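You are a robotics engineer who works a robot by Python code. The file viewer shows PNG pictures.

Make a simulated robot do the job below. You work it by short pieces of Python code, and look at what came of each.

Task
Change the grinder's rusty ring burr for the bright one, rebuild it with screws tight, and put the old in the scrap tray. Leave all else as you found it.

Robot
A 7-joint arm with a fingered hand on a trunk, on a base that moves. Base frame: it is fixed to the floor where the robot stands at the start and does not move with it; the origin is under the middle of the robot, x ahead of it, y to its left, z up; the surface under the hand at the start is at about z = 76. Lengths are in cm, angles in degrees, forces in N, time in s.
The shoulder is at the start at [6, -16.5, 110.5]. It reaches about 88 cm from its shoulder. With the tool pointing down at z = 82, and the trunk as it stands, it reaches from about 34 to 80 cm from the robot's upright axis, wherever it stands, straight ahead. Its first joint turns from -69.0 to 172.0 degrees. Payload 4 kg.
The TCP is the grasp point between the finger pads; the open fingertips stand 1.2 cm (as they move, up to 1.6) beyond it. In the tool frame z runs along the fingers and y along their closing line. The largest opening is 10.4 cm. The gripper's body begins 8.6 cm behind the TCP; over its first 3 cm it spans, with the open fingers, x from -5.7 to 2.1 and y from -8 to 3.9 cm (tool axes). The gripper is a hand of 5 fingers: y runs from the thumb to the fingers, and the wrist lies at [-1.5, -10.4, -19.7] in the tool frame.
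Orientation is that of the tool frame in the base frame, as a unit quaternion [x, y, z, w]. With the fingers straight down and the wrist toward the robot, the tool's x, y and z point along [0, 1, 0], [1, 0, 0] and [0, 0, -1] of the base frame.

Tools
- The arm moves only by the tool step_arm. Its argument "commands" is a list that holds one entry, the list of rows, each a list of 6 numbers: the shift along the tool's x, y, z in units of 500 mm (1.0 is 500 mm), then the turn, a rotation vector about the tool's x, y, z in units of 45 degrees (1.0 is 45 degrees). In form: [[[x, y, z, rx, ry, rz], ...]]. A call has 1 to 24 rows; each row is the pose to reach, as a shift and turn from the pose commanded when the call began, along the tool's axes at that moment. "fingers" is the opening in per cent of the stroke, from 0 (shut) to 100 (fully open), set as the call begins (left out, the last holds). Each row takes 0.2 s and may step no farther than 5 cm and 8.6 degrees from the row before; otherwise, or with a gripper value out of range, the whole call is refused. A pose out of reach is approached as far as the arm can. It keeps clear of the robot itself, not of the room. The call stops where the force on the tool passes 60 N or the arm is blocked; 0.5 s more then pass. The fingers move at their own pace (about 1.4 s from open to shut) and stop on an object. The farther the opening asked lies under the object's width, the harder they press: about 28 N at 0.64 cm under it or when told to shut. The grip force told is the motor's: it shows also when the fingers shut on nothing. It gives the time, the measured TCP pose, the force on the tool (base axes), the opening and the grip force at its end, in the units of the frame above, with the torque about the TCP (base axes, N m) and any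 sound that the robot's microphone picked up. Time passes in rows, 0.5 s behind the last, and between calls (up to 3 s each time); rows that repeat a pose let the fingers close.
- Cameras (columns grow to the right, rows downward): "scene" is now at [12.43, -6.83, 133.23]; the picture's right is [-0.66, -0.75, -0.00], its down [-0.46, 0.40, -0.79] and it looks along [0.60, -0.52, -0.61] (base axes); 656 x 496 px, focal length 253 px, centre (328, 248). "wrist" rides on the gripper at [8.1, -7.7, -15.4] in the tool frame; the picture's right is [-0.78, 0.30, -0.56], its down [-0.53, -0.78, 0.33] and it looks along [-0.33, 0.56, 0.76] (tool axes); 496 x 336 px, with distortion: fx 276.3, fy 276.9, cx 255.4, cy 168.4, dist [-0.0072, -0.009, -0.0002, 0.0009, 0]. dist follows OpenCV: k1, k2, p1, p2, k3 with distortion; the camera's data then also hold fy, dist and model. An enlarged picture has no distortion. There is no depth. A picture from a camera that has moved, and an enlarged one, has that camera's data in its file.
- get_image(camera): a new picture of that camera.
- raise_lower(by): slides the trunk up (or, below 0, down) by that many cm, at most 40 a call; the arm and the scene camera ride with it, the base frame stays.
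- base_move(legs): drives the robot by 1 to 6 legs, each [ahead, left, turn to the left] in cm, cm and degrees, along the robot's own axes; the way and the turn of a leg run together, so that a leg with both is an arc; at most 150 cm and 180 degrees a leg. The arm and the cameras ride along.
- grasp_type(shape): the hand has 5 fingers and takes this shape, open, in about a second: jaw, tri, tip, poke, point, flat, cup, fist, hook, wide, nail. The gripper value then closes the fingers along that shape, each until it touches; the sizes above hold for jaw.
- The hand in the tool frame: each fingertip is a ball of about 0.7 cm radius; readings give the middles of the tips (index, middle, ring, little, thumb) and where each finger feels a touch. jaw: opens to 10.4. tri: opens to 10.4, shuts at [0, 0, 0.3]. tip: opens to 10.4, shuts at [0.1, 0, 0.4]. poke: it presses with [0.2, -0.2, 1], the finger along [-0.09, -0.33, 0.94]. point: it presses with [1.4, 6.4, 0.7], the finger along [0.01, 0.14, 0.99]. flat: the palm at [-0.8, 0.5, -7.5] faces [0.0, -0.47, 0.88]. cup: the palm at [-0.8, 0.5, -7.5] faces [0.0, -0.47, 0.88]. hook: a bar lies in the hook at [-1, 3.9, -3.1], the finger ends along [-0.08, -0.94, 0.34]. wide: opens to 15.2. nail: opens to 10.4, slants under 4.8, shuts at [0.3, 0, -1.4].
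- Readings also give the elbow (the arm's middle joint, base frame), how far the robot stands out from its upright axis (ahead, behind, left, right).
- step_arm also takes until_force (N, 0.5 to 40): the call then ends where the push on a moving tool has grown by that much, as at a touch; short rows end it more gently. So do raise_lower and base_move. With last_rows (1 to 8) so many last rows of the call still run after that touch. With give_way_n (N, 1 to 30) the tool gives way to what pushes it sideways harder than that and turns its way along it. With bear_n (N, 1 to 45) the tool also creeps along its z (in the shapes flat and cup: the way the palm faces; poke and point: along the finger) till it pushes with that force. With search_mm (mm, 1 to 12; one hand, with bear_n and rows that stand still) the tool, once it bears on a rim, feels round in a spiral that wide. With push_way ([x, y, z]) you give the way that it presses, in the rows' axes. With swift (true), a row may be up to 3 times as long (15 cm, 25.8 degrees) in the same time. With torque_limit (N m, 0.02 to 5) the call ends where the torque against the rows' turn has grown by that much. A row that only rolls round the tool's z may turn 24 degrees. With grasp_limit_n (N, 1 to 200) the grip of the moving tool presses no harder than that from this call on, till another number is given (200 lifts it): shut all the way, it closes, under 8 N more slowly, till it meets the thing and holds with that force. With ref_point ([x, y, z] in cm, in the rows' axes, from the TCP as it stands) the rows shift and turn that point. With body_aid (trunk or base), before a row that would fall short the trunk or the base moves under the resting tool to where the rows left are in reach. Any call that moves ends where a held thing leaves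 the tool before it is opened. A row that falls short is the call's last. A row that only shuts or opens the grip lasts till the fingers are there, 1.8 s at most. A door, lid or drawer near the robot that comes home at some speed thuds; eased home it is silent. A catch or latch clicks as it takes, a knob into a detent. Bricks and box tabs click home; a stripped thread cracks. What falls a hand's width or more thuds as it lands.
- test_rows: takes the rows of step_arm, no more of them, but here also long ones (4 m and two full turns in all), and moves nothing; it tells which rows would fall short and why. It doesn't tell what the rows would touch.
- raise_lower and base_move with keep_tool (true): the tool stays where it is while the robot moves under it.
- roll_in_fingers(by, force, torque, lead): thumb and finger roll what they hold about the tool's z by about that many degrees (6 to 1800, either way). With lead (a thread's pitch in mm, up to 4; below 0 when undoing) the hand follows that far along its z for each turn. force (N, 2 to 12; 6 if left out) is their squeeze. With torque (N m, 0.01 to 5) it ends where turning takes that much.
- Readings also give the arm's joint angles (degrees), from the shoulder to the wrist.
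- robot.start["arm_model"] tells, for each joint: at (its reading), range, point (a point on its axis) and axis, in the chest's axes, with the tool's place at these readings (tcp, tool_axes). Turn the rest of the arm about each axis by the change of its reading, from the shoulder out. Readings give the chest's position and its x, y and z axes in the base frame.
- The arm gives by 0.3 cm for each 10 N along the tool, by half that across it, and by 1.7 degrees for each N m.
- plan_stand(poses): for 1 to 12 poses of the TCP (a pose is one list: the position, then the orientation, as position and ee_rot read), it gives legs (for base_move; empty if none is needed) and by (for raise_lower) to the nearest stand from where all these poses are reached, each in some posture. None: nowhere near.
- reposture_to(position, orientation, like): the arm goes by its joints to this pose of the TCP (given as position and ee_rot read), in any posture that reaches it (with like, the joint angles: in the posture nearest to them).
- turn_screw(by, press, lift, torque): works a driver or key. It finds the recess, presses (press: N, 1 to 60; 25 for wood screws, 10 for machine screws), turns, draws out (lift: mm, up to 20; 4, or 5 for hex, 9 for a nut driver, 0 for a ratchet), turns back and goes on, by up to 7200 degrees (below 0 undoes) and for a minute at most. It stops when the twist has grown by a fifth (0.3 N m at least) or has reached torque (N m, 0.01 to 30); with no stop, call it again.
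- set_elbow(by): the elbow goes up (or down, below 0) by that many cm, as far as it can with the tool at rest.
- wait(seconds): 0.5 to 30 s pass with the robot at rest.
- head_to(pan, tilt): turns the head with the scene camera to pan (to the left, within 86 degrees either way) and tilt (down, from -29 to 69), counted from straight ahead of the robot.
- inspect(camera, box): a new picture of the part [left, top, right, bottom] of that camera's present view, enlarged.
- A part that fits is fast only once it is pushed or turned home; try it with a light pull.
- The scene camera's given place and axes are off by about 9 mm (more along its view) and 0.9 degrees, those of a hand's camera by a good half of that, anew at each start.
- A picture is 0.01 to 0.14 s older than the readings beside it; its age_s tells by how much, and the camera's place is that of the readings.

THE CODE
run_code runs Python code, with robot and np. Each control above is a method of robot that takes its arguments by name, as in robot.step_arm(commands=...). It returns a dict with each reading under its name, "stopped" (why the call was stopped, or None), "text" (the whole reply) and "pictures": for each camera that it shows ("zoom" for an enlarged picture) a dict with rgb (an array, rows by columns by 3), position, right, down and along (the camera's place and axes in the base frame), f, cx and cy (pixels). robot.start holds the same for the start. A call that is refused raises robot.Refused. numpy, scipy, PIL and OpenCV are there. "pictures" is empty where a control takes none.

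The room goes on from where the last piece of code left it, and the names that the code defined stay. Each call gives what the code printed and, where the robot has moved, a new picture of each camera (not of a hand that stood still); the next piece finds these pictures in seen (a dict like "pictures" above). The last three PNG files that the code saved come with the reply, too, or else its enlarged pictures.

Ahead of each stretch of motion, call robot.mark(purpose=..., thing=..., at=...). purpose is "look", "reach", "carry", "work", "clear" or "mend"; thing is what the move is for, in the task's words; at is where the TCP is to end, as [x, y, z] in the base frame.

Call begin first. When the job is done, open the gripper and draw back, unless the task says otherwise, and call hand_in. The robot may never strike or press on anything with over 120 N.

Request:
begin()

```text
The code runs in /workdir/runs/start0.
clock: 0.0
position: [42.04, -31.02, 119.86]
ee_rot: [0.707, 0.707, 0.0, -0.001]
contact_force: [-0.3, -0.2, -0.1]
ft_torque: [-0.02, 0.01, -0.01]
gripper_width: 10.38
finger_force: 0.0
shape: jaw
fingertips: [[0.58, 5.85, 0.33], [-1.1, 5.9, 0.4], [-2.85, 5.84, 0.03], [-4.38, 5.65, -1.9], [0.01, -5.91, 0.11]]
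joint angles: [11.7, 122.7, 20.1, 108.7, 115.8, -73.3, 27.7]
elbow: [3.99, -44.72, 129.47]
trunk travel left (down, up): [-60.0, 31.0]
robot x, y, heading: [0.27, -0.45, 0.4]
stands out: [49.7, 24.0, 24.0, 53.1]
chest position: [0.14, -0.37, 110.44]
chest axes: [[1.0, 0.0, -0.001], [0.0, 1.0, 0.0035], [0.001, -0.0035, 1.0]]
head pan, tilt: [-41.1, 37.3]
at 0 s; pictures: scene, wrist
```

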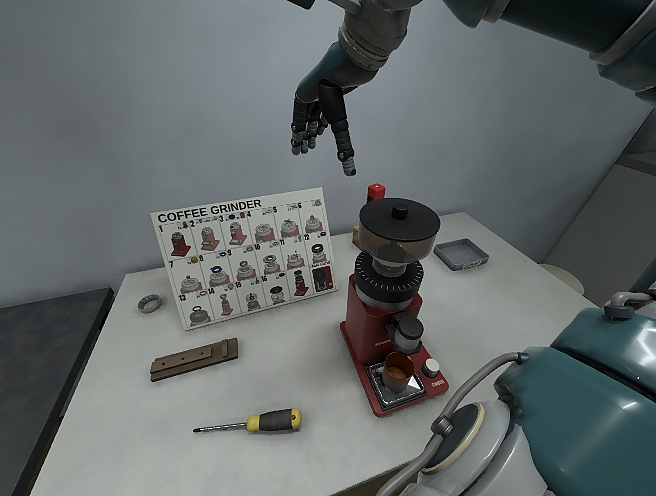

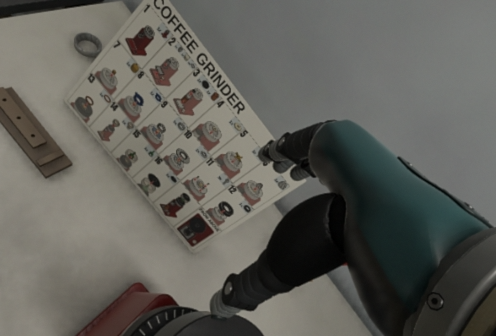

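```python
import json
print(robot.start.keys())
print({k:v for k,v in robot.start.items() if k not in ('pictures',)})
from PIL import Image
def save(p,name):
    Image.fromarray(np.asarray(p['rgb']).astype(np.uint8)).save(name)
r=robot.inspect(camera='scene',box=[145,180,345,335])
print({k:(v if k!='rgb' else v.shape) for k,v in r['pictures']['zoom'].items()})
```

```text
dict_keys(['stopped', 'text', 'clock', 'position', 'ee_rot', 'contact_force', 'ft_torque', 'gripper_width', 'finger_force', 'shape', 'fingertips', 'joint angles', 'elbow', 'trunk travel left (down, up)', 'robot x, y, heading', 'stands out', 'chest position', 'chest axes', 'head pan, tilt', 'pictures', 'arm_model'])
{'stopped': None, 'text': 'clock: 0.0\nposition: [42.04, -31.02, 119.86]\nee_rot: [0.707, 0.707, 0.0, -0.001]\ncontact_force: [-0.3, -0.2, -0.1]\nft_torque: [-0.02, 0.01, -0.01]\ngripper_width: 10.38\nfinger_force: 0.0\nshape: jaw\nfingertips: [[0.58, 5.85, 0.33], [-1.1, 5.9, 0.4], [-2.85, 5.84, 0.03], [-4.38, 5.65, -1.9], [0.01, -5.91, 0.11]]\njoint angles: [11.7, 122.7, 20.1, 108.7, 115.8, -73.3, 27.7]\nelbow: [3.99, -44.72, 129.47]\ntrunk travel left (down, up): [-60.0, 31.0]\nrobot x, y, heading: [0.27, -0.45, 0.4]\nstands out: [49.7, 24.0, 24.0, 53.1]\nchest position: [0.14, -0.37, 110.44]\nchest axes: [[1.0, 0.0, -0.001], [0.0, 1.0, 0.0035], [0.001, -0.0035, 1.0]]\nhead pan, tilt: [-41.1, 37.3]', 'clock': 0.0, 'position': [42.04, -31.02, 119.86], 'ee_rot': [0.707, 0.707, 0.0, -0.001], 'contact_force': [-0.3, -0.2, -0.1], 'ft_torque': [-0.02, 0.01, -0.01], 'gripper_width': 10.38, 'finger_force': 0.0, 'shape': 'jaw', 'fingertips': [[0.58, 5.85, 0.33], [-1.1, 5.9, 0.4], [-2.85, 5.84, 0.03], [-4.38, 5.65, -1.9], [0.01, -5.91, 0.11]], 'joint angles': [11.7, 122.7, 20.1, 108.7, 115.8, -73.3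, 27.7], 'elbow': [3.99, -44.72, 129.47], 'trunk travel left (down, up)': [-60.0, 31.0], 'robot x, y, heading': [0.27, -0.45, 0.4], 'stands out': [49.7, 24.0, 24.0, 53.1], 'chest position': [0.14, -0.37, 110.44], 'chest axes': [[1.0, 0.0, -0.001], [0.0, 1.0, 0.0035], [0.001, -0.0035, 1.0]], 'head pan, tilt': [-41.1, 37.3], 'arm_model': {'at': [11.75, 122.73, 20.07, 108.67, 115.82, -73.27, 27.66], 'range': [[-66.0, 170.0], [-23.0, 147.0], [-147.0, 147.0], [2.0, 144.0], [-164.0, 164.0], [-115.0, 115.0], [-172.0, 172.0]], 'point': [[5.89, -9.12, 0.03], [5.89, -16.12, 0.05], [4.76, -24.68, 5.48], [3.85, -44.28, 19.09], [12.9, -41.18, 23.26], [31.41, -31.48, 29.33], [34.72, -31.5, 24.94]], 'axis': [[0.0, -1.0, 0.0035], [-0.9789, -0.0007, -0.2046], [-0.1106, -0.8394, 0.5321], [-0.4976, 0.5102, 0.7015], [0.8504, 0.4461, 0.2788], [0.3704, -0.8841, 0.2849], [0.6026, -0.0047, -0.798]], 'slides': [False, False, False, False, False, False, False], 'tcp': [41.87, -30.09, 9.6], 'tool_axes': [[0.0001, 1.0, -0.0058], [1.0, -0.0001, 0.001], [0.001, -0.0058, -1.0]]}}
{'position': array([ 12.43,  -6.83, 133.23]), 'right': array([-0.6578, -0.7532, -0.002 ]), 'down': array([-0.4577,  0.4018, -0.7932]), 'along': array([ 0.5982, -0.5208, -0.609 ]), 'f': 810.0, 'cx': 593.6, 'cy': 217.6, 'age_s': 0.025, 'rgb': (496, 656, 3)}
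at 0 s; pictures: 002_zoom.png
```

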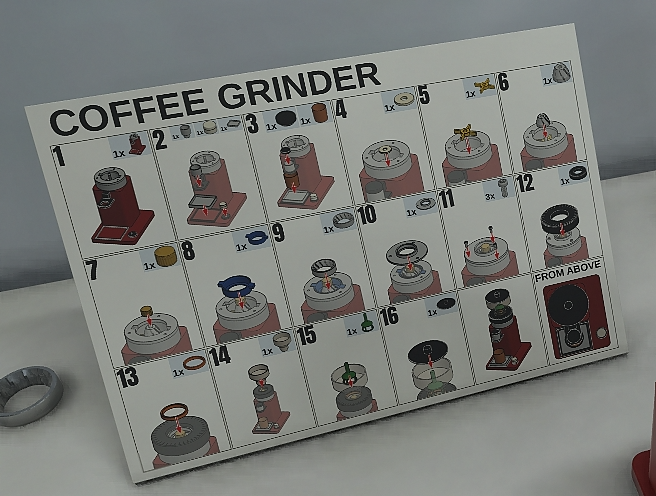

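```python
import cv2
def zoom(cam,box,name=None,sc=1):
    r=robot.inspect(camera=cam,box=box)
    p=r['pictures']['zoom']
    if name:
        im=Image.fromarray(np.asarray(p['rgb']).astype(np.uint8))
        if sc!=1: im=im.resize((int(im.width*sc),int(im.height*sc)),Image.LANCZOS)
        im.save(name)
    return p
zoom('scene',[160,235,260,310],'a.png',2)
zoom('scene',[240,195,340,270],'b.png',2)
zoom('scene',[240,240,340,315],'c.png',2)
```

```text
at 0 s; pictures: a.png, b.png, c.png
```

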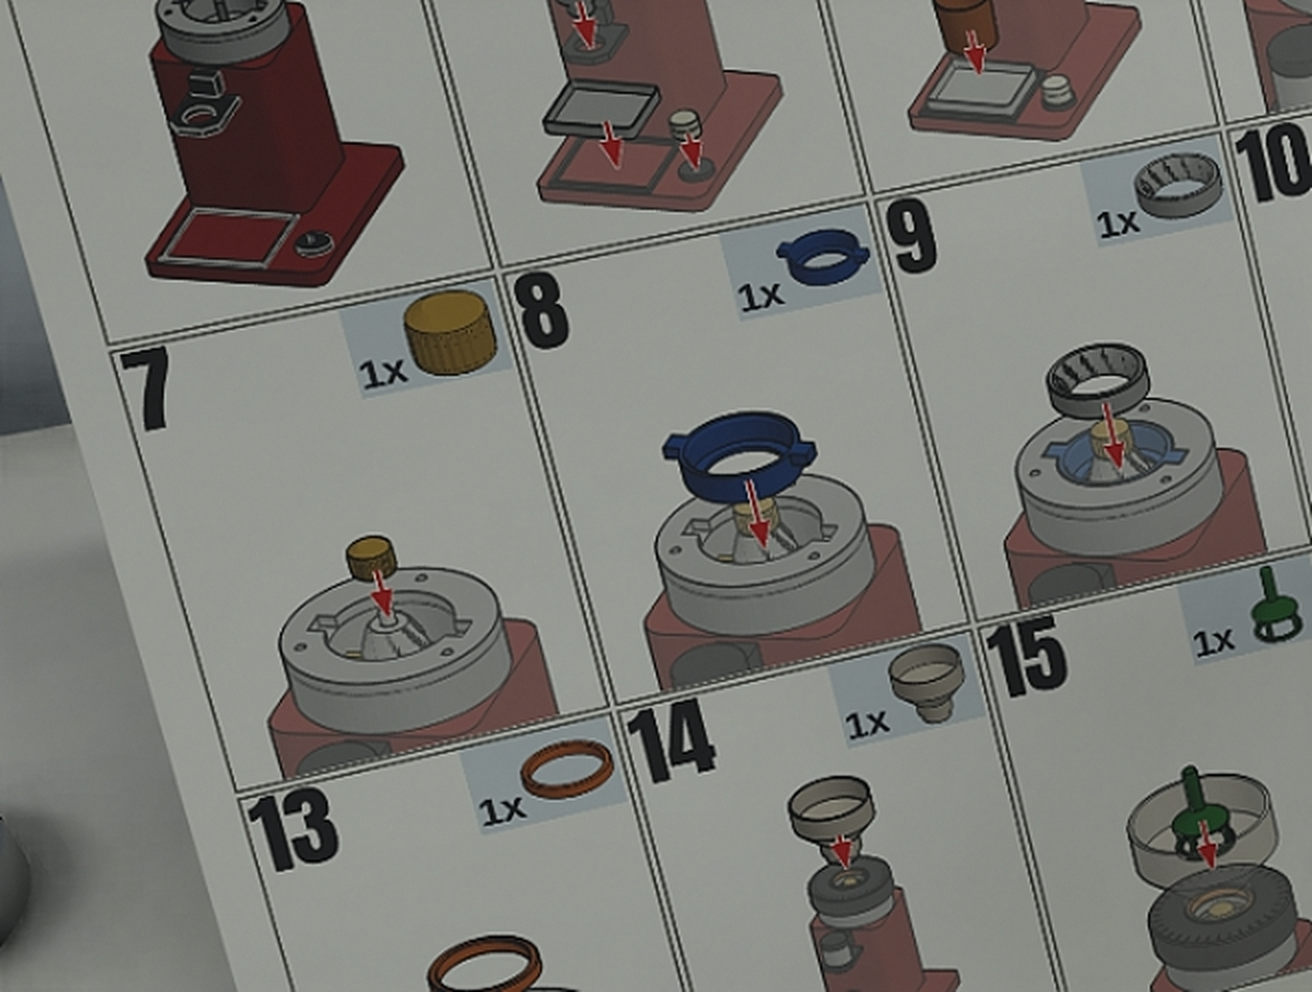

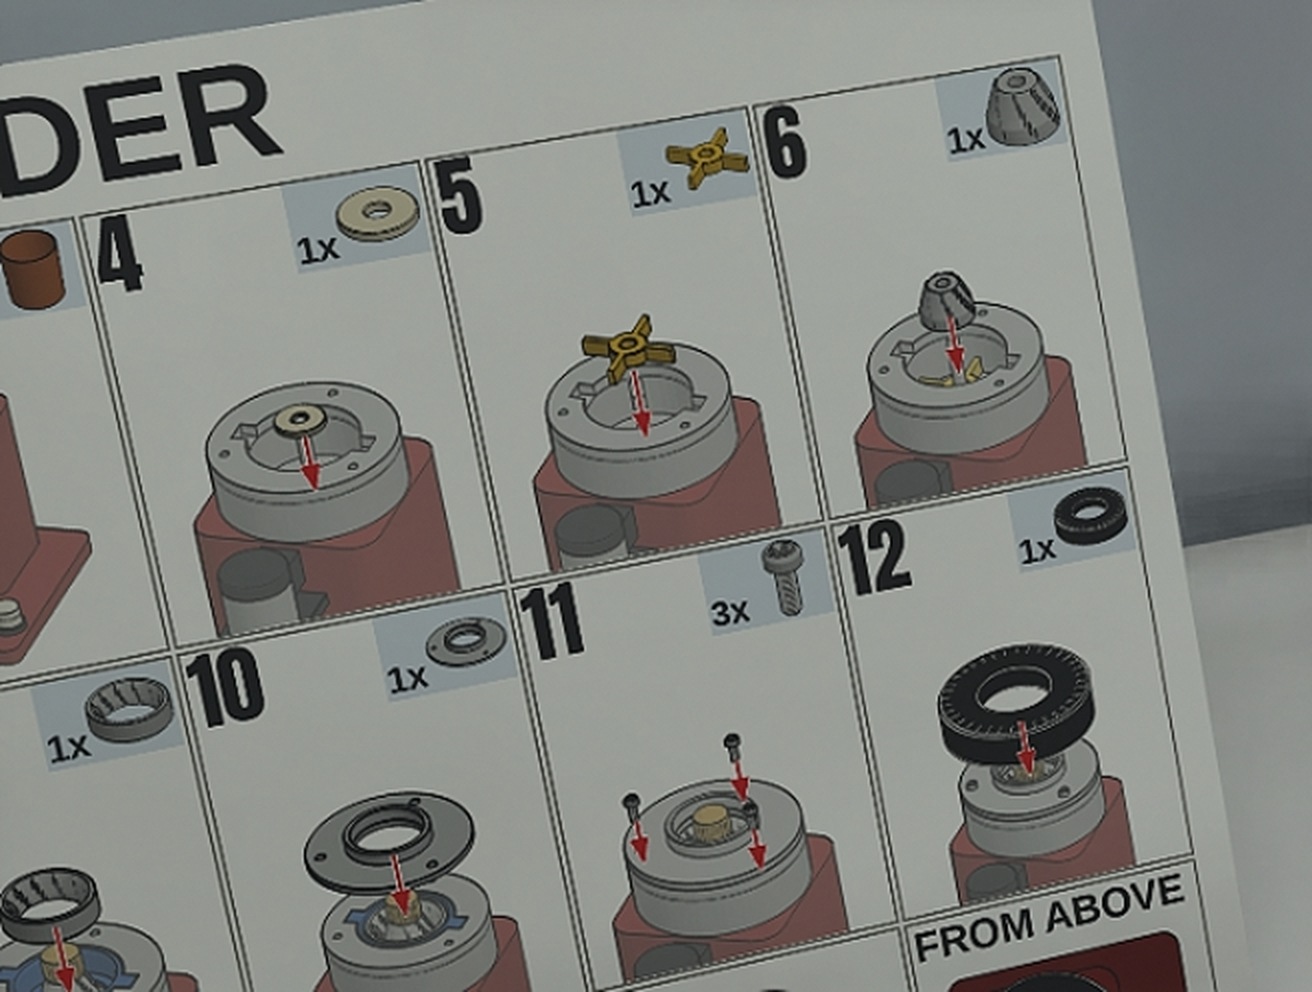

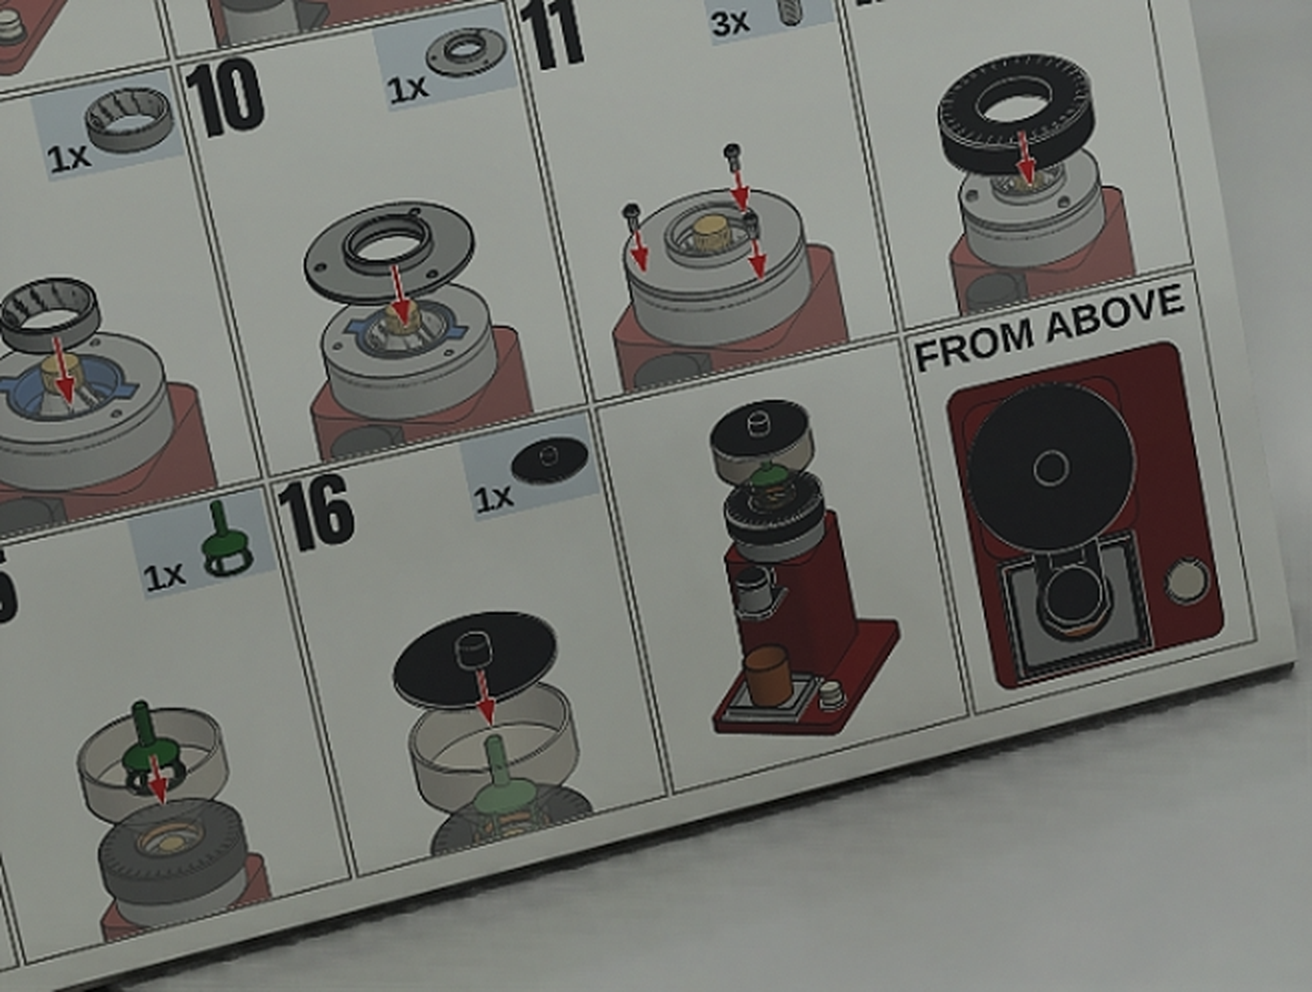

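```python
zoom('scene',[330,170,470,290],'a.png',2)
zoom('scene',[330,270,480,420],'b.png',2)
zoom('scene',[120,280,320,450],'c.png',2)
```

```text
at 0 s; pictures: a.png, b.png, c.png
```

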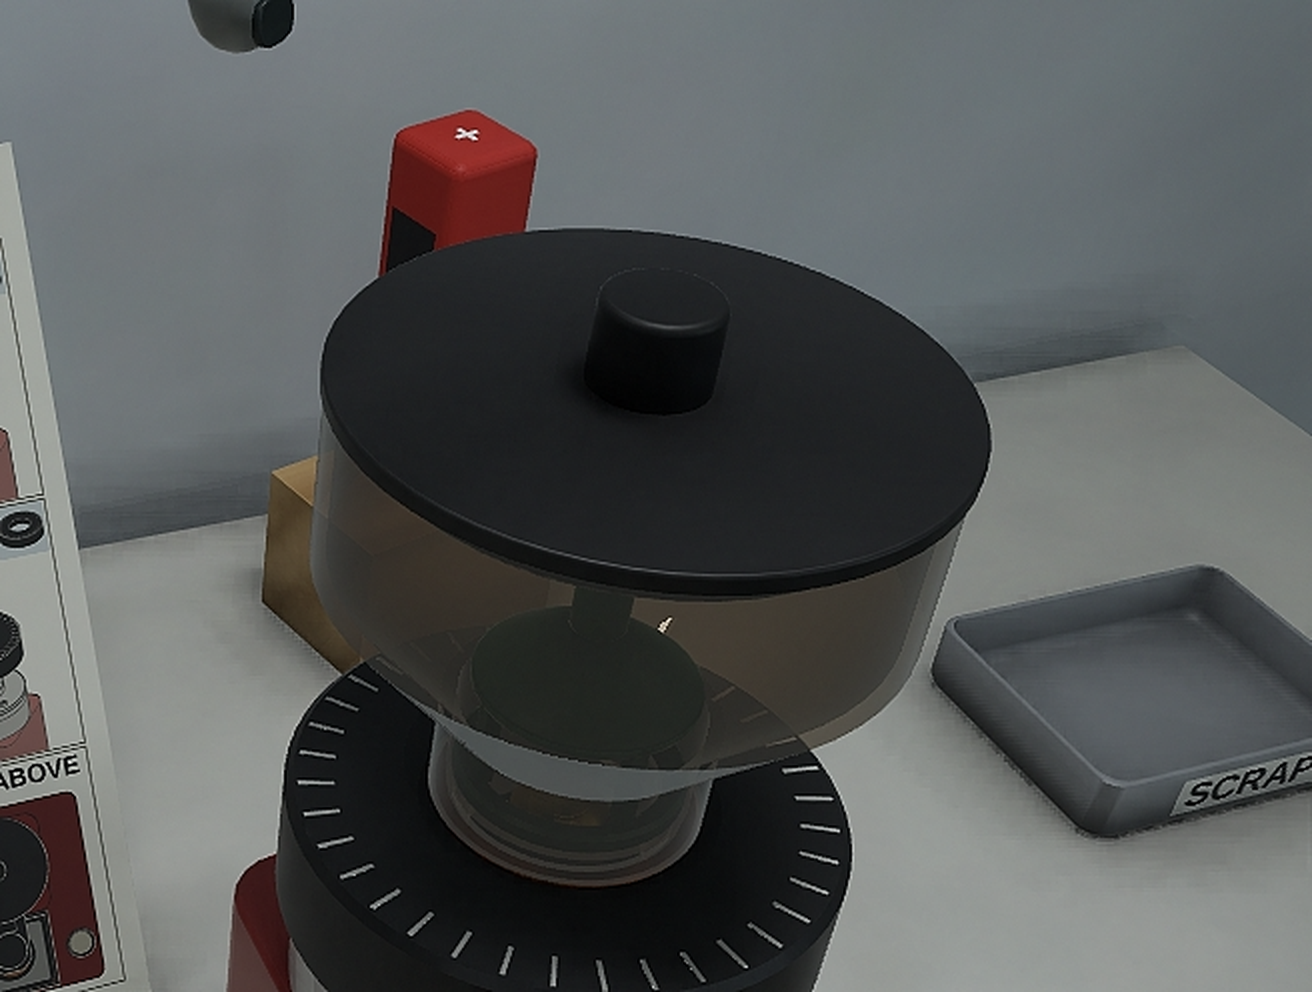

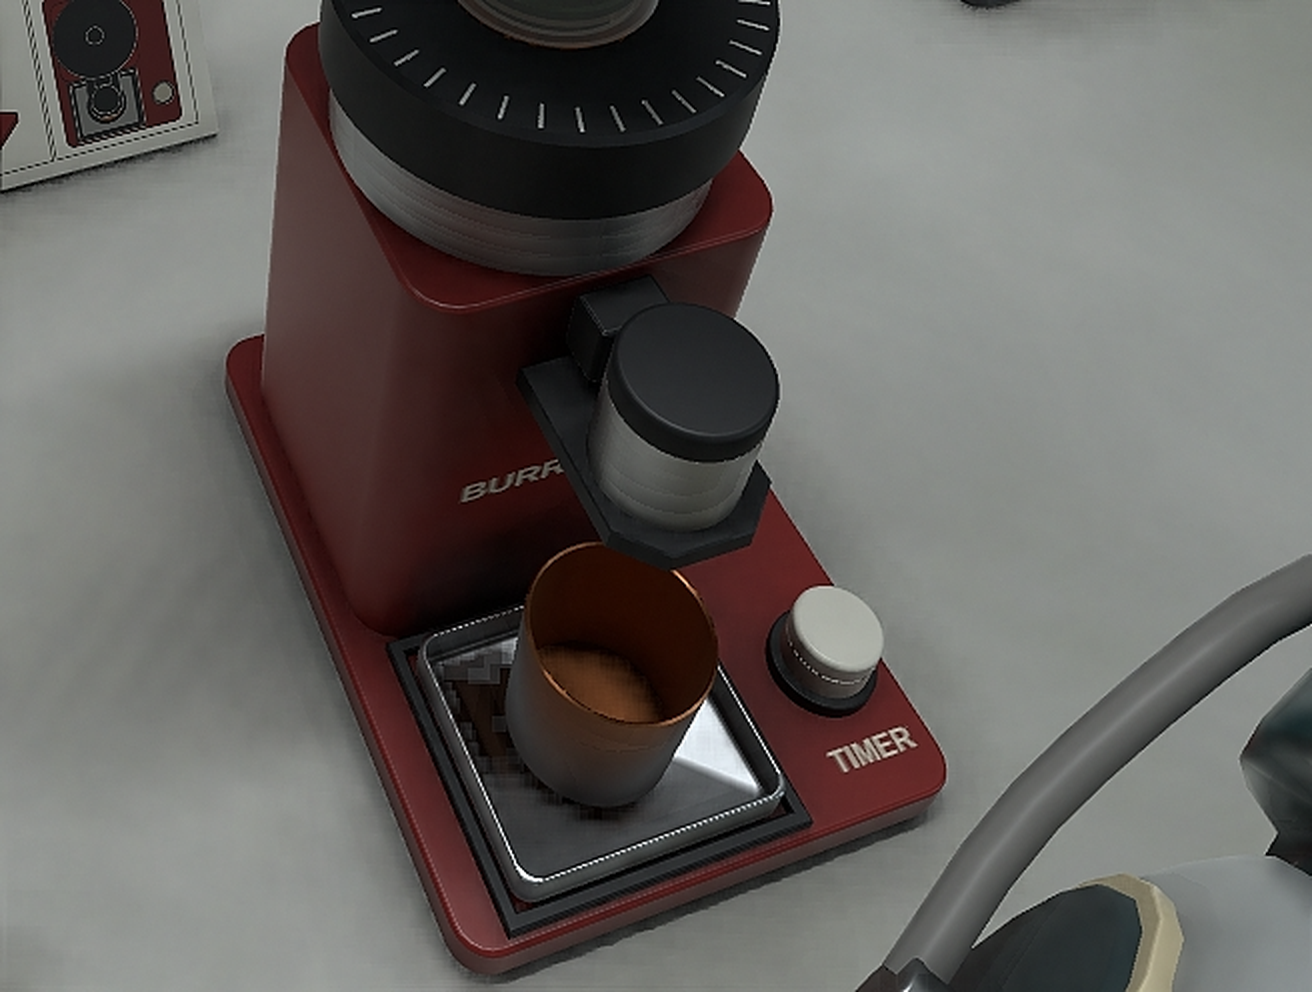

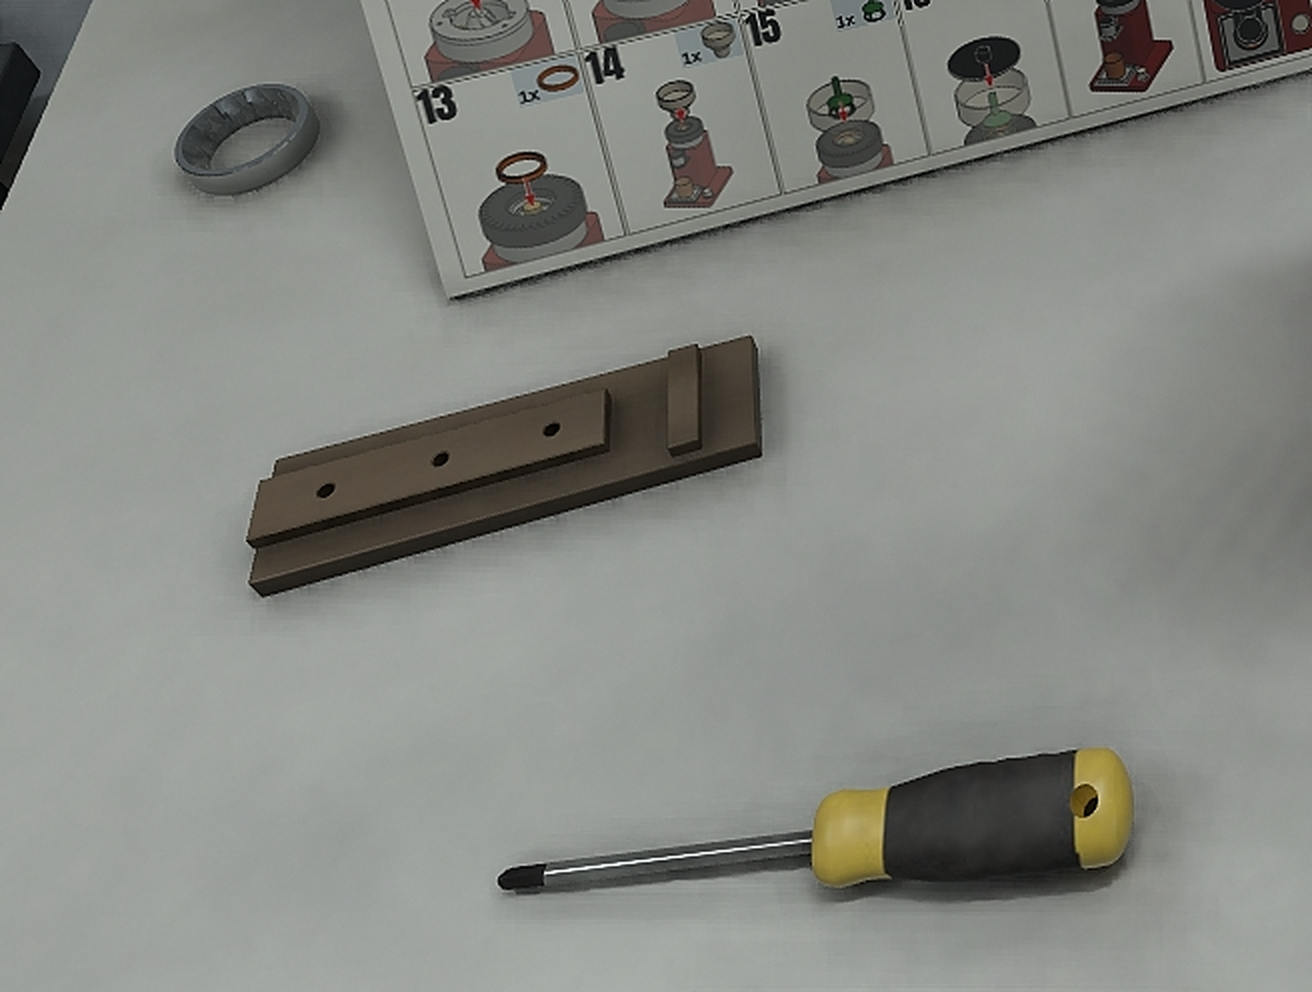

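```python
from scipy.spatial.transform import Rotation as R
np.set_printoptions(precision=2,suppress=True,linewidth=160)
def ray(p,u,v):
    if p.get('dist') is not None:
        K=np.array([[p['f'],0,p['cx']],[0,p.get('fy',p['f']),p['cy']],[0,0,1]])
        x,y=cv2.undistortPoints(np.array([[[u,v]]],float),K,np.array(p['dist'],float))[0,0]
    else:
        x=(u-p['cx'])/p['f']; y=(v-p['cy'])/p.get('fy',p['f'])
    d=np.array(p['along'])+x*np.array(p['right'])+y*np.array(p['down'])
    return np.array(p['position'],float),d/np.linalg.norm(d)
def onz(p,u,v,z):
    o,d=ray(p,u,v); return o+d*(z-o[2])/d[2]
def proj(p,P):
    q=np.array(P,float)-np.array(p['position'])
    z=q@np.array(p['along'])
    x=q@np.array(p['right'])/z; y=q@np.array(p['down'])/z
    if p.get('dist') is not None:
        k1,k2,p1,p2,k3=p['dist']; r2=x*x+y*y
        s=1+k1*r2+k2*r2*r2+k3*r2**3
        x,y=x*s+2*p1*x*y+p2*(r2+2*x*x), y*s+p1*(r2+2*y*y)+2*p2*x*y
    return np.stack([p['cx']+p['f']*x,p['cy']+p.get('fy',p['f'])*y],-1)
def tri(obs):
    A=np.zeros((3,3));b=np.zeros(3)
    for p,u,v in obs:
        o,d=ray(p,u,v);M=np.eye(3)-np.outer(d,d);A+=M;b+=M@o
    P=np.linalg.solve(A,b)
    return P,[np.linalg.norm(np.cross(P-ray(p,u,v)[0],ray(p,u,v)[1])) for p,u,v in obs]
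S0=robot.start['pictures']['scene'];W0=robot.start['pictures']['wrist']
print({k:v for k,v in W0.items() if k!='rgb'})
for n,(u,v) in dict(burr=(149,305),rackL=(151,381),rackR=(238,357),sdtip=(193,431),sdend=(301,420),tray=(461,256),cardL=(185,331),cardR=(338,291),baseFL=(379,417),baseFR=(449,390),baseBL=(340,330),tabBL=(125,274),tabBR=(465,212),tabL=(27,495),tabF=(335,493),tabR=(598,306),block=(352,243)).items():
    print(n,onz(S0,u,v,76))
zoom('wrist',[0,0,200,200],'a.png',2)
zoom('wrist',[60,230,300,336],'b.png',2)
zoom('scene',[345,175,415,255],'c.png',2)
```

```text
{'position': array([ 34.47, -22.77, 135.24]), 'right': array([ 0.3 , -0.78,  0.56]), 'down': array([-0.78, -0.54, -0.33]), 'along': array([ 0.56, -0.33, -0.76]), 'f': 276.3, 'cx': 255.4, 'cy': 168.4, 'fy': 276.9, 'dist': array([-0.01, -0.01, -0.  ,  0.  ,  0.  ]), 'model': 'radial', 'age_s': 0.033}
burr [82.33  0.62 76.  ]
rackL [58.11  5.3  76.  ]
rackR [ 50.69 -11.65  76.  ]
sdtip [42.37  1.48 76.  ]
sdend [ 30.25 -15.18  76.  ]
tray [ 33.88 -88.28  76.  ]
cardL [66.48 -4.42 76.  ]
cardR [ 50.47 -43.94  76.  ]
baseFL [ 20.47 -27.14  76.  ]
baseFR [ 13.89 -42.39  76.  ]
baseBL [ 40.1 -35.   76. ]
tabBL [102.05   3.52  76.  ]
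tabBR [  47.79 -120.27   76.  ]
tabL [51.14 24.96 76.  ]
tabF [ 18.12 -13.18  76.  ]
tabR [ -2.61 -95.77  76.  ]
block [ 64.97 -64.7   76.  ]
at 0 s; pictures: a.png, b.png, c.png
```

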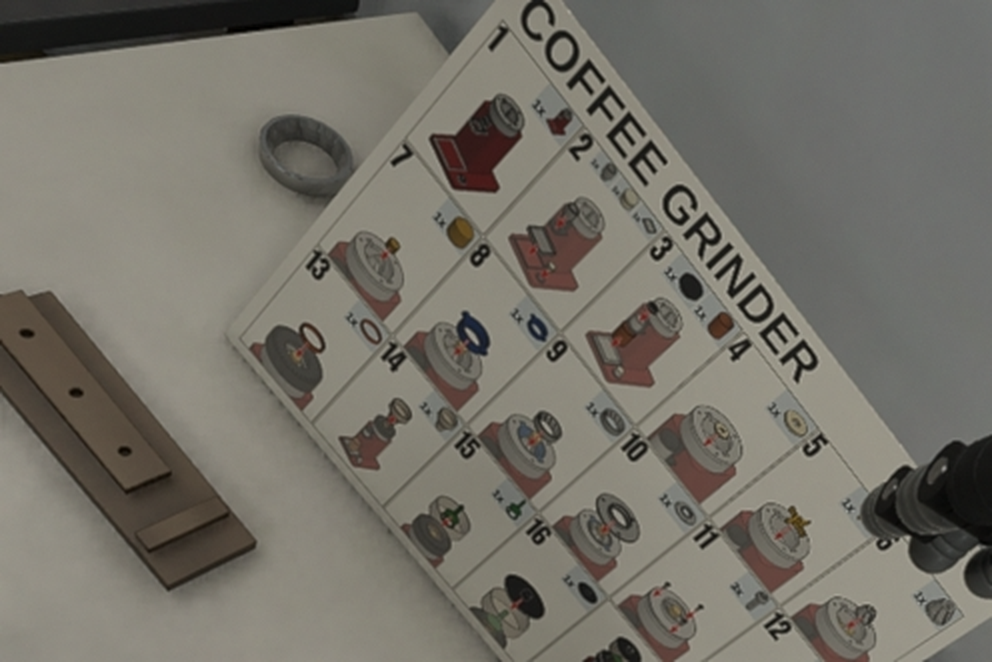

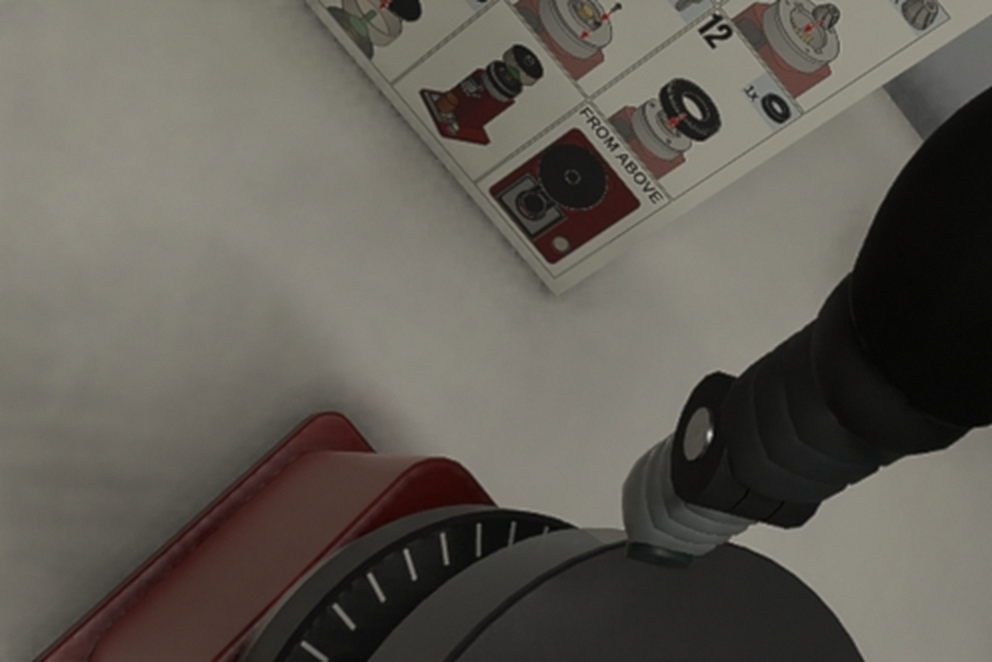

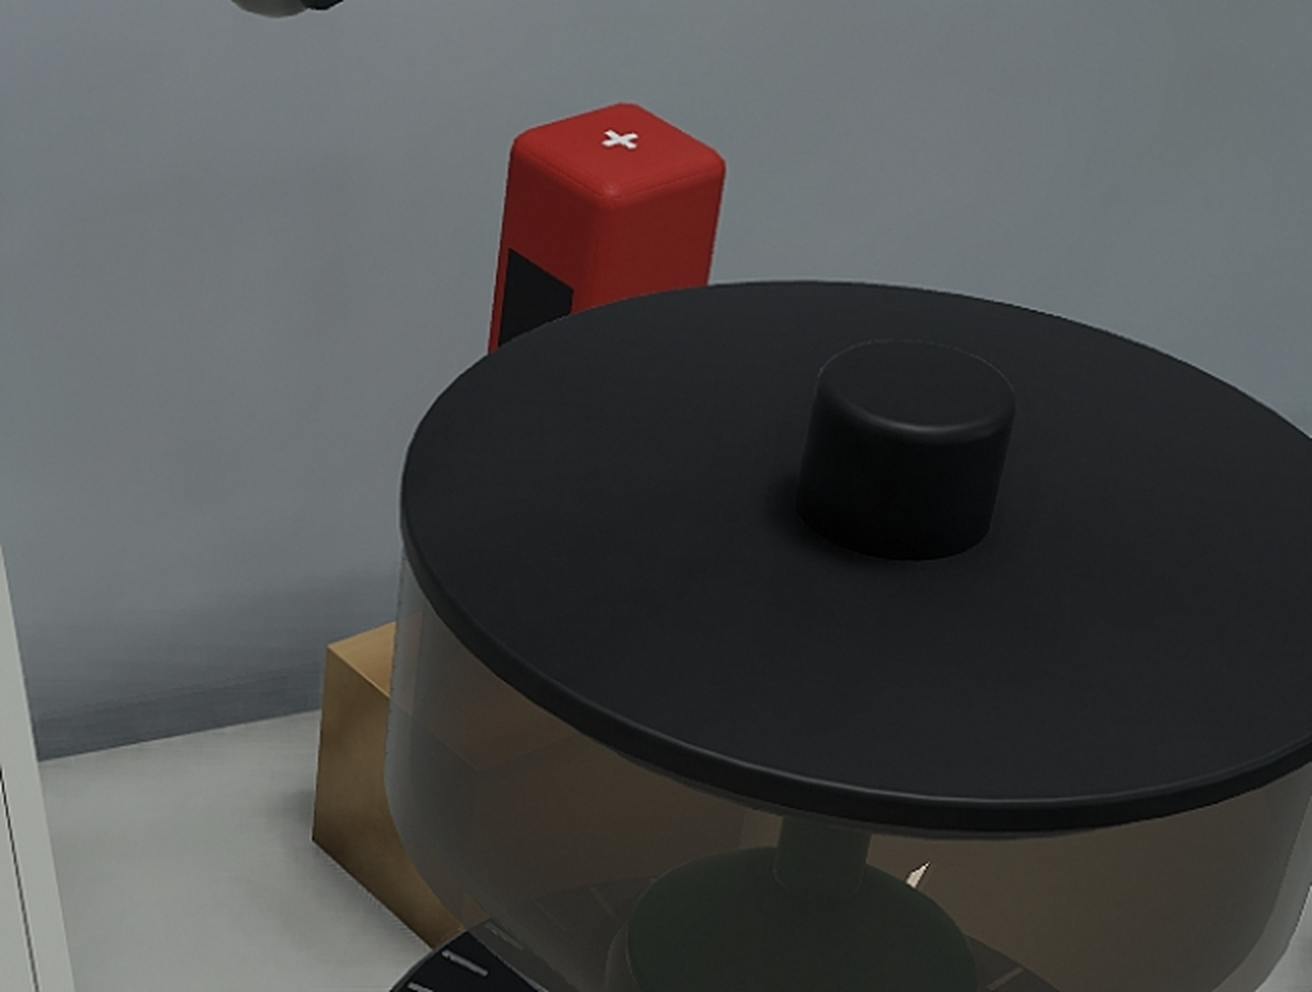

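```python
PICS={}
def Z(cam,box,key,sc=2,show=True):
    p=robot.inspect(camera=cam,box=box)['pictures']['zoom']
    p=dict(p);p['cam']=cam;PICS[key]=p
    if show:
        im=Image.fromarray(np.asarray(p['rgb']).astype(np.uint8))
        im=im.resize((int(im.width*sc),int(im.height*sc)),Image.BICUBIC);im.save(key+'.png')
    return p
def gam(p,key,sc=2,g=0.6,crop=None):
    a=np.asarray(p['rgb']).astype(float)/255
    if crop: a=a[crop[1]:crop[3],crop[0]:crop[2]]
    im=Image.fromarray((a**g*255).astype(np.uint8));im=im.resize((int(im.width*sc),int(im.height*sc)),Image.BICUBIC);im.save(key+'.png')
p=Z('scene',[342,190,452,273],'s0_lid',show=False);gam(p,'s0_lid')
p=Z('scene',[335,240,445,323],'s0_col',show=False);gam(p,'s0_col')
p=Z('wrist',[110,270,280,336],'w0_lid',show=False);gam(p,'w0_lid')
for k,p in PICS.items(): print(k,{a:b for a,b in p.items() if a!='rgb'},p['rgb'].shape)
```

```text
s0_lid {'position': array([ 12.43,  -6.83, 133.23]), 'right': array([-0.66, -0.75, -0.  ]), 'down': array([-0.46,  0.4 , -0.79]), 'along': array([ 0.6 , -0.52, -0.61]), 'f': 1509.5, 'cx': -83.5, 'cy': 346.4, 'age_s': 0.025, 'cam': 'scene'} (496, 656, 3)
s0_col {'position': array([ 12.43,  -6.83, 133.23]), 'right': array([-0.66, -0.75, -0.  ]), 'down': array([-0.46,  0.4 , -0.79]), 'along': array([ 0.6 , -0.52, -0.61]), 'f': 1509.5, 'cx': -41.7, 'cy': 48.2, 'age_s': 0.025, 'cam': 'scene'} (496, 656, 3)
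w0_lid {'position': array([ 34.47, -22.77, 135.24]), 'right': array([ 0.3 , -0.78,  0.56]), 'down': array([-0.78, -0.54, -0.33]), 'along': array([ 0.56, -0.33, -0.76]), 'f': 798.7, 'cx': 424.8, 'cy': -177.4, 'age_s': 0.033, 'cam': 'wrist'} (331, 496, 3)
at 0 s; pictures: s0_lid.png, s0_col.png, w0_lid.png
```

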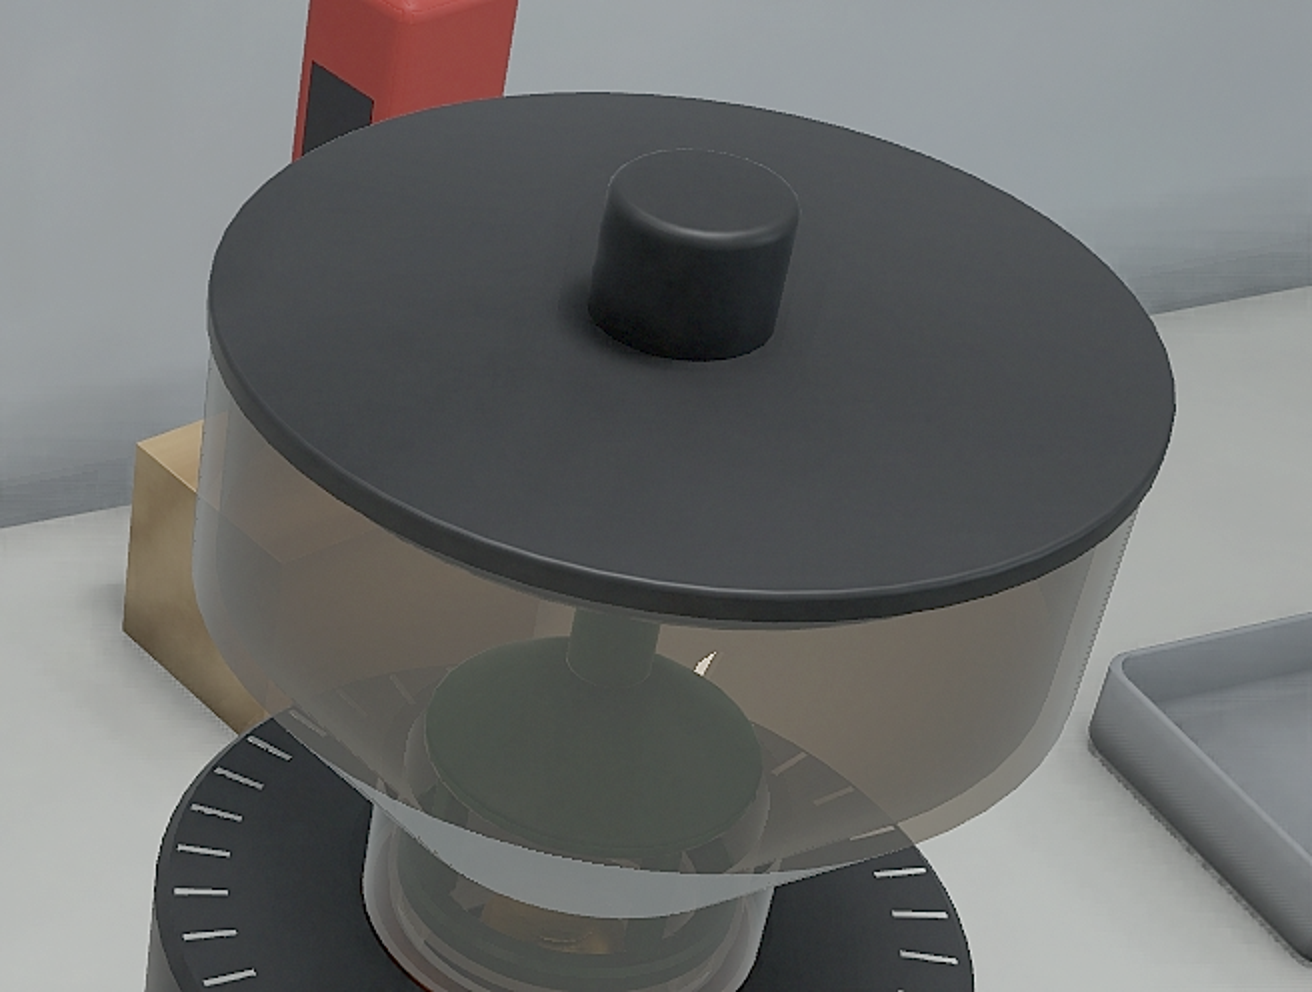

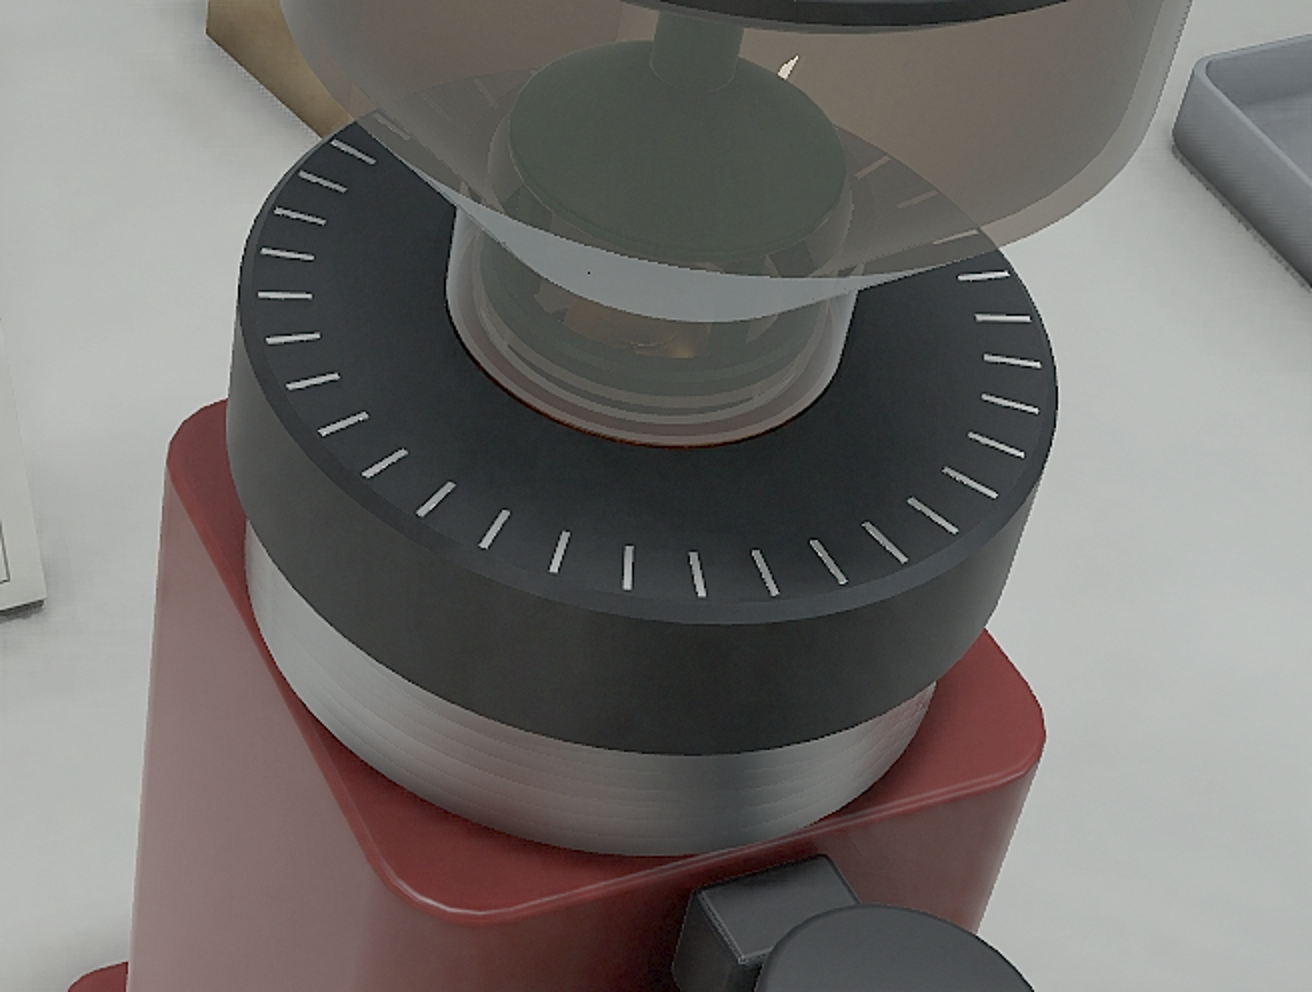

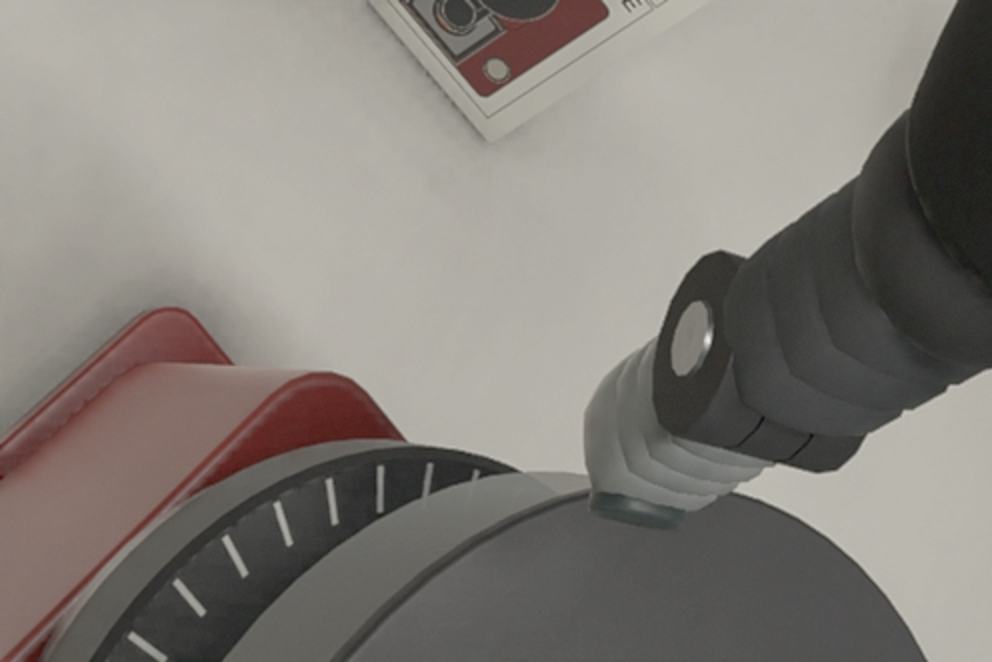

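```python
from scipy.optimize import least_squares
def U(pts,sc=2): return (np.array(pts,float)+0.5)/sc-0.5
def circ_res(p,pts,c,r,z):
    out=[]
    th=np.linspace(0,2*np.pi,720,endpoint=False)
    C=np.stack([c[0]+r*np.cos(th),c[1]+r*np.sin(th),np.full_like(th,z)],1)
    uv=proj(p,C)
    for q in pts:
        d=np.linalg.norm(uv-q,axis=1);i=d.argmin()
        t=uv[(i+1)%720]-uv[i-1];t/=np.linalg.norm(t)
        out.append((q-uv[i])@np.array([-t[1],t[0]]))
    return np.array(out)
circs={
 'lidtop':[('s0_lid',[(209,300),(250,198),(400,112),(580,92),(800,122),(1000,196),(1140,300),(1174,400)]),('w0_lid',[(345,660),(420,585),(520,522),(800,527),(870,585),(925,655)])],
 'lidbot':[('s0_lid',[(300,463),(450,557),(600,607),(750,622),(900,607),(1050,567)])],
 'coltop':[('s0_col',[(240,290),(275,185),(350,124),(1000,255),(1057,390),(1020,500),(880,600),(700,623),(500,580),(330,475)]),('w0_lid',[(95,655),(165,565),(280,482),(400,447),(500,463)])],
 'colbot':[('s0_col',[(260,540),(400,672),(550,738),(700,755),(850,728),(950,670)]),('w0_lid',[(60,640),(140,540),(260,465),(380,439)])],
 'housebot':[('s0_col',[(290,690),(400,785),(550,845),(660,856),(850,805),(920,735)])],
 'colin':[('s0_col',[(447,305),(480,368),(560,422),(680,448),(790,418),(835,372)])],
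 'knobbot':[('s0_lid',[(590,312),(630,347),(700,361),(760,345)])],
 'knobtop':[('s0_lid',[(612,178),(650,154),(700,149),(760,165),(795,195)])],
}
names=list(circs)
x0=[31,-38]+sum([[r,z] for r,z in [(6,108),(6,107.6),(5.5,100),(5.5,98),(5,96),(2.5,100),(1.2,108),(1.2,110)]],[])
def f(x):
    o=[]
    for i,n in enumerate(names):
        for k,pts in circs[n]: o.append(circ_res(PICS[k],U(pts),x[:2],x[2+2*i],x[3+2*i]))
    return np.concatenate(o)
s=least_squares(f,x0);print(s.x[:2],np.std(s.fun))
for i,n in enumerate(names):print(n,s.x[2+2*i:4+2*i])
print(s.fun)
```

```text
[ 30.81 -36.77] 12.188206412986661
lidtop [  6.36 113.29]
lidbot [ 37301703.9  -24812340.04]
coltop [  6.16 103.32]
colbot [  6.63 101.55]
housebot [ 5.68 98.11]
colin [ 27549204.3  -24466515.52]
knobbot [ 5524816.96 -3148028.01]
knobtop [-9546368.41  4769120.78]
[-26.84  -9.96   4.68   7.6    6.66   5.94   6.49  -1.1    8.61  11.78  12.55   0.11  -7.19 -11.3   23.86 -14.2  -27.84 -21.83   1.02  37.91 -15.13  -9.49
  -6.5   -1.04  -1.09  -3.17  -1.31  -2.76  -6.46 -11.24   5.53  11.12  14.37  15.37  11.38 -11.69  -1.24   4.9    5.12   1.63  -4.74  -2.52   3.65   3.98
   2.54  -4.59  -1.78   1.23   2.08   2.19   0.48  23.53  -5.05 -24.75 -25.44   1.81  29.65   8.54  -5.98  -7.64   5.09 -11.     3.3    9.1    5.41  -6.84]
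at 0 s; pictures: none, as the robot has not moved
```

```python
def cres(p,pts,c,r,z):
    P=np.array([onz(p,u,v,z) for u,v in pts])
    return np.linalg.norm(P[:,:2]-np.array(c[:2]),axis=1)-r
def fitc(p,pts,z,r=None):
    P=np.array([onz(p,u,v,z) for u,v in pts])[:,:2]
    A=np.c_[2*P,np.ones(len(P))];s=np.linalg.lstsq(A,(P**2).sum(1),rcond=None)[0]
    c=s[:2];rr=np.sqrt(s[2]+c@c)
    if r is None:
        s=least_squares(lambda x:np.linalg.norm(P-x[:2],axis=1)-x[2],[*c,rr]);return s.x,s.fun.std()
    s=least_squares(lambda x:np.linalg.norm(P-x[:2],axis=1)-r,c);return np.r_[s.x,r],s.fun.std()
for n in ['lidtop','coltop','colbot']:
    for z in [98,102,106,110,114]:
        print(n,z,[fitc(PICS[k],U(pts),z) for k,pts in circs[n]])
# common points
print(tri([(S0,185,331),(W0,64.5,101)]))
print(tri([(S0,338,291),(W0,193,254)]))
```

```text
lidtop 98 [(array([ 45.3 , -61.1 ,  10.71]), np.float64(0.15565107778048207)), (array([ 29.42, -45.42,   9.69]), np.float64(0.036959223846236865))]
lidtop 102 [(array([ 41.57, -54.94,   9.5 ]), np.float64(0.13797851714687398)), (array([ 29.96, -42.99,   8.65]), np.float64(0.03298938240195837))]
lidtop 106 [(array([ 37.84, -48.78,   8.28]), np.float64(0.12030595651326935)), (array([ 30.5 , -40.55,   7.61]), np.float64(0.02901954095767861))]
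lidtop 110 [(array([ 34.1 , -42.61,   7.06]), np.float64(0.10263339587966405)), (array([ 31.04, -38.12,   6.57]), np.float64(0.025049699513400057))]
lidtop 114 [(array([ 30.37, -36.45,   5.85]), np.float64(0.08496083524605871)), (array([ 31.59, -35.69,   5.52]), np.float64(0.021079858069121233))]
coltop 98 [(array([ 33.91, -42.23,   7.03]), np.float64(0.05814271886748398)), (array([ 31.31, -38.39,   6.47]), np.float64(0.011694432458098172))]
coltop 102 [(array([ 31.47, -38.21,   6.23]), np.float64(0.05154121800259658)), (array([ 31.65, -36.71,   5.78]), np.float64(0.010438317263887475))]
coltop 106 [(array([ 29.03, -34.19,   5.43]), np.float64(0.04493971713771137)), (array([ 31.99, -35.03,   5.08]), np.float64(0.00918220206967678))]
coltop 110 [(array([ 26.59, -30.17,   4.63]), np.float64(0.0383382162728255)), (array([ 32.33, -33.35,   4.39]), np.float64(0.007926086875465825))]
coltop 114 [(array([ 24.15, -26.15,   3.84]), np.float64(0.031736715407939424)), (array([ 32.67, -31.68,   3.69]), np.float64(0.0066699716812560345))]
colbot 98 [(array([ 32.05, -39.25,   6.35]), np.float64(0.025045151337707794)), (array([ 31.45, -37.33,   6.14]), np.float64(0.026184389680800335))]
colbot 102 [(array([ 29.82, -35.57,   5.63]), np.float64(0.022201534949661154)), (array([ 31.77, -35.76,   5.48]), np.float64(0.02337188810391516))]
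colbot 106 [(array([ 27.59, -31.89,   4.91]), np.float64(0.01935791856161679)), (array([ 32.1 , -34.2 ,   4.82]), np.float64(0.02055938652703021))]
colbot 110 [(array([ 25.36, -28.21,   4.19]), np.float64(0.01651430217357195)), (array([ 32.42, -32.64,   4.16]), np.float64(0.017746884950144523))]
colbot 114 [(array([ 23.14, -24.53,   3.47]), np.float64(0.013670685785526583)), (array([ 32.75, -31.07,   3.5 ]), np.float64(0.014934383373262526))]
(array([62.74, -4.83, 79.64]), [np.float64(0.3297193461685193), np.float64(0.32971934616853193)])
(array([ 48.16, -41.18,  79.77]), [np.float64(0.3596372637952307), np.float64(0.35963726379523125)])
at 0 s; pictures: none, as the robot has not moved
```

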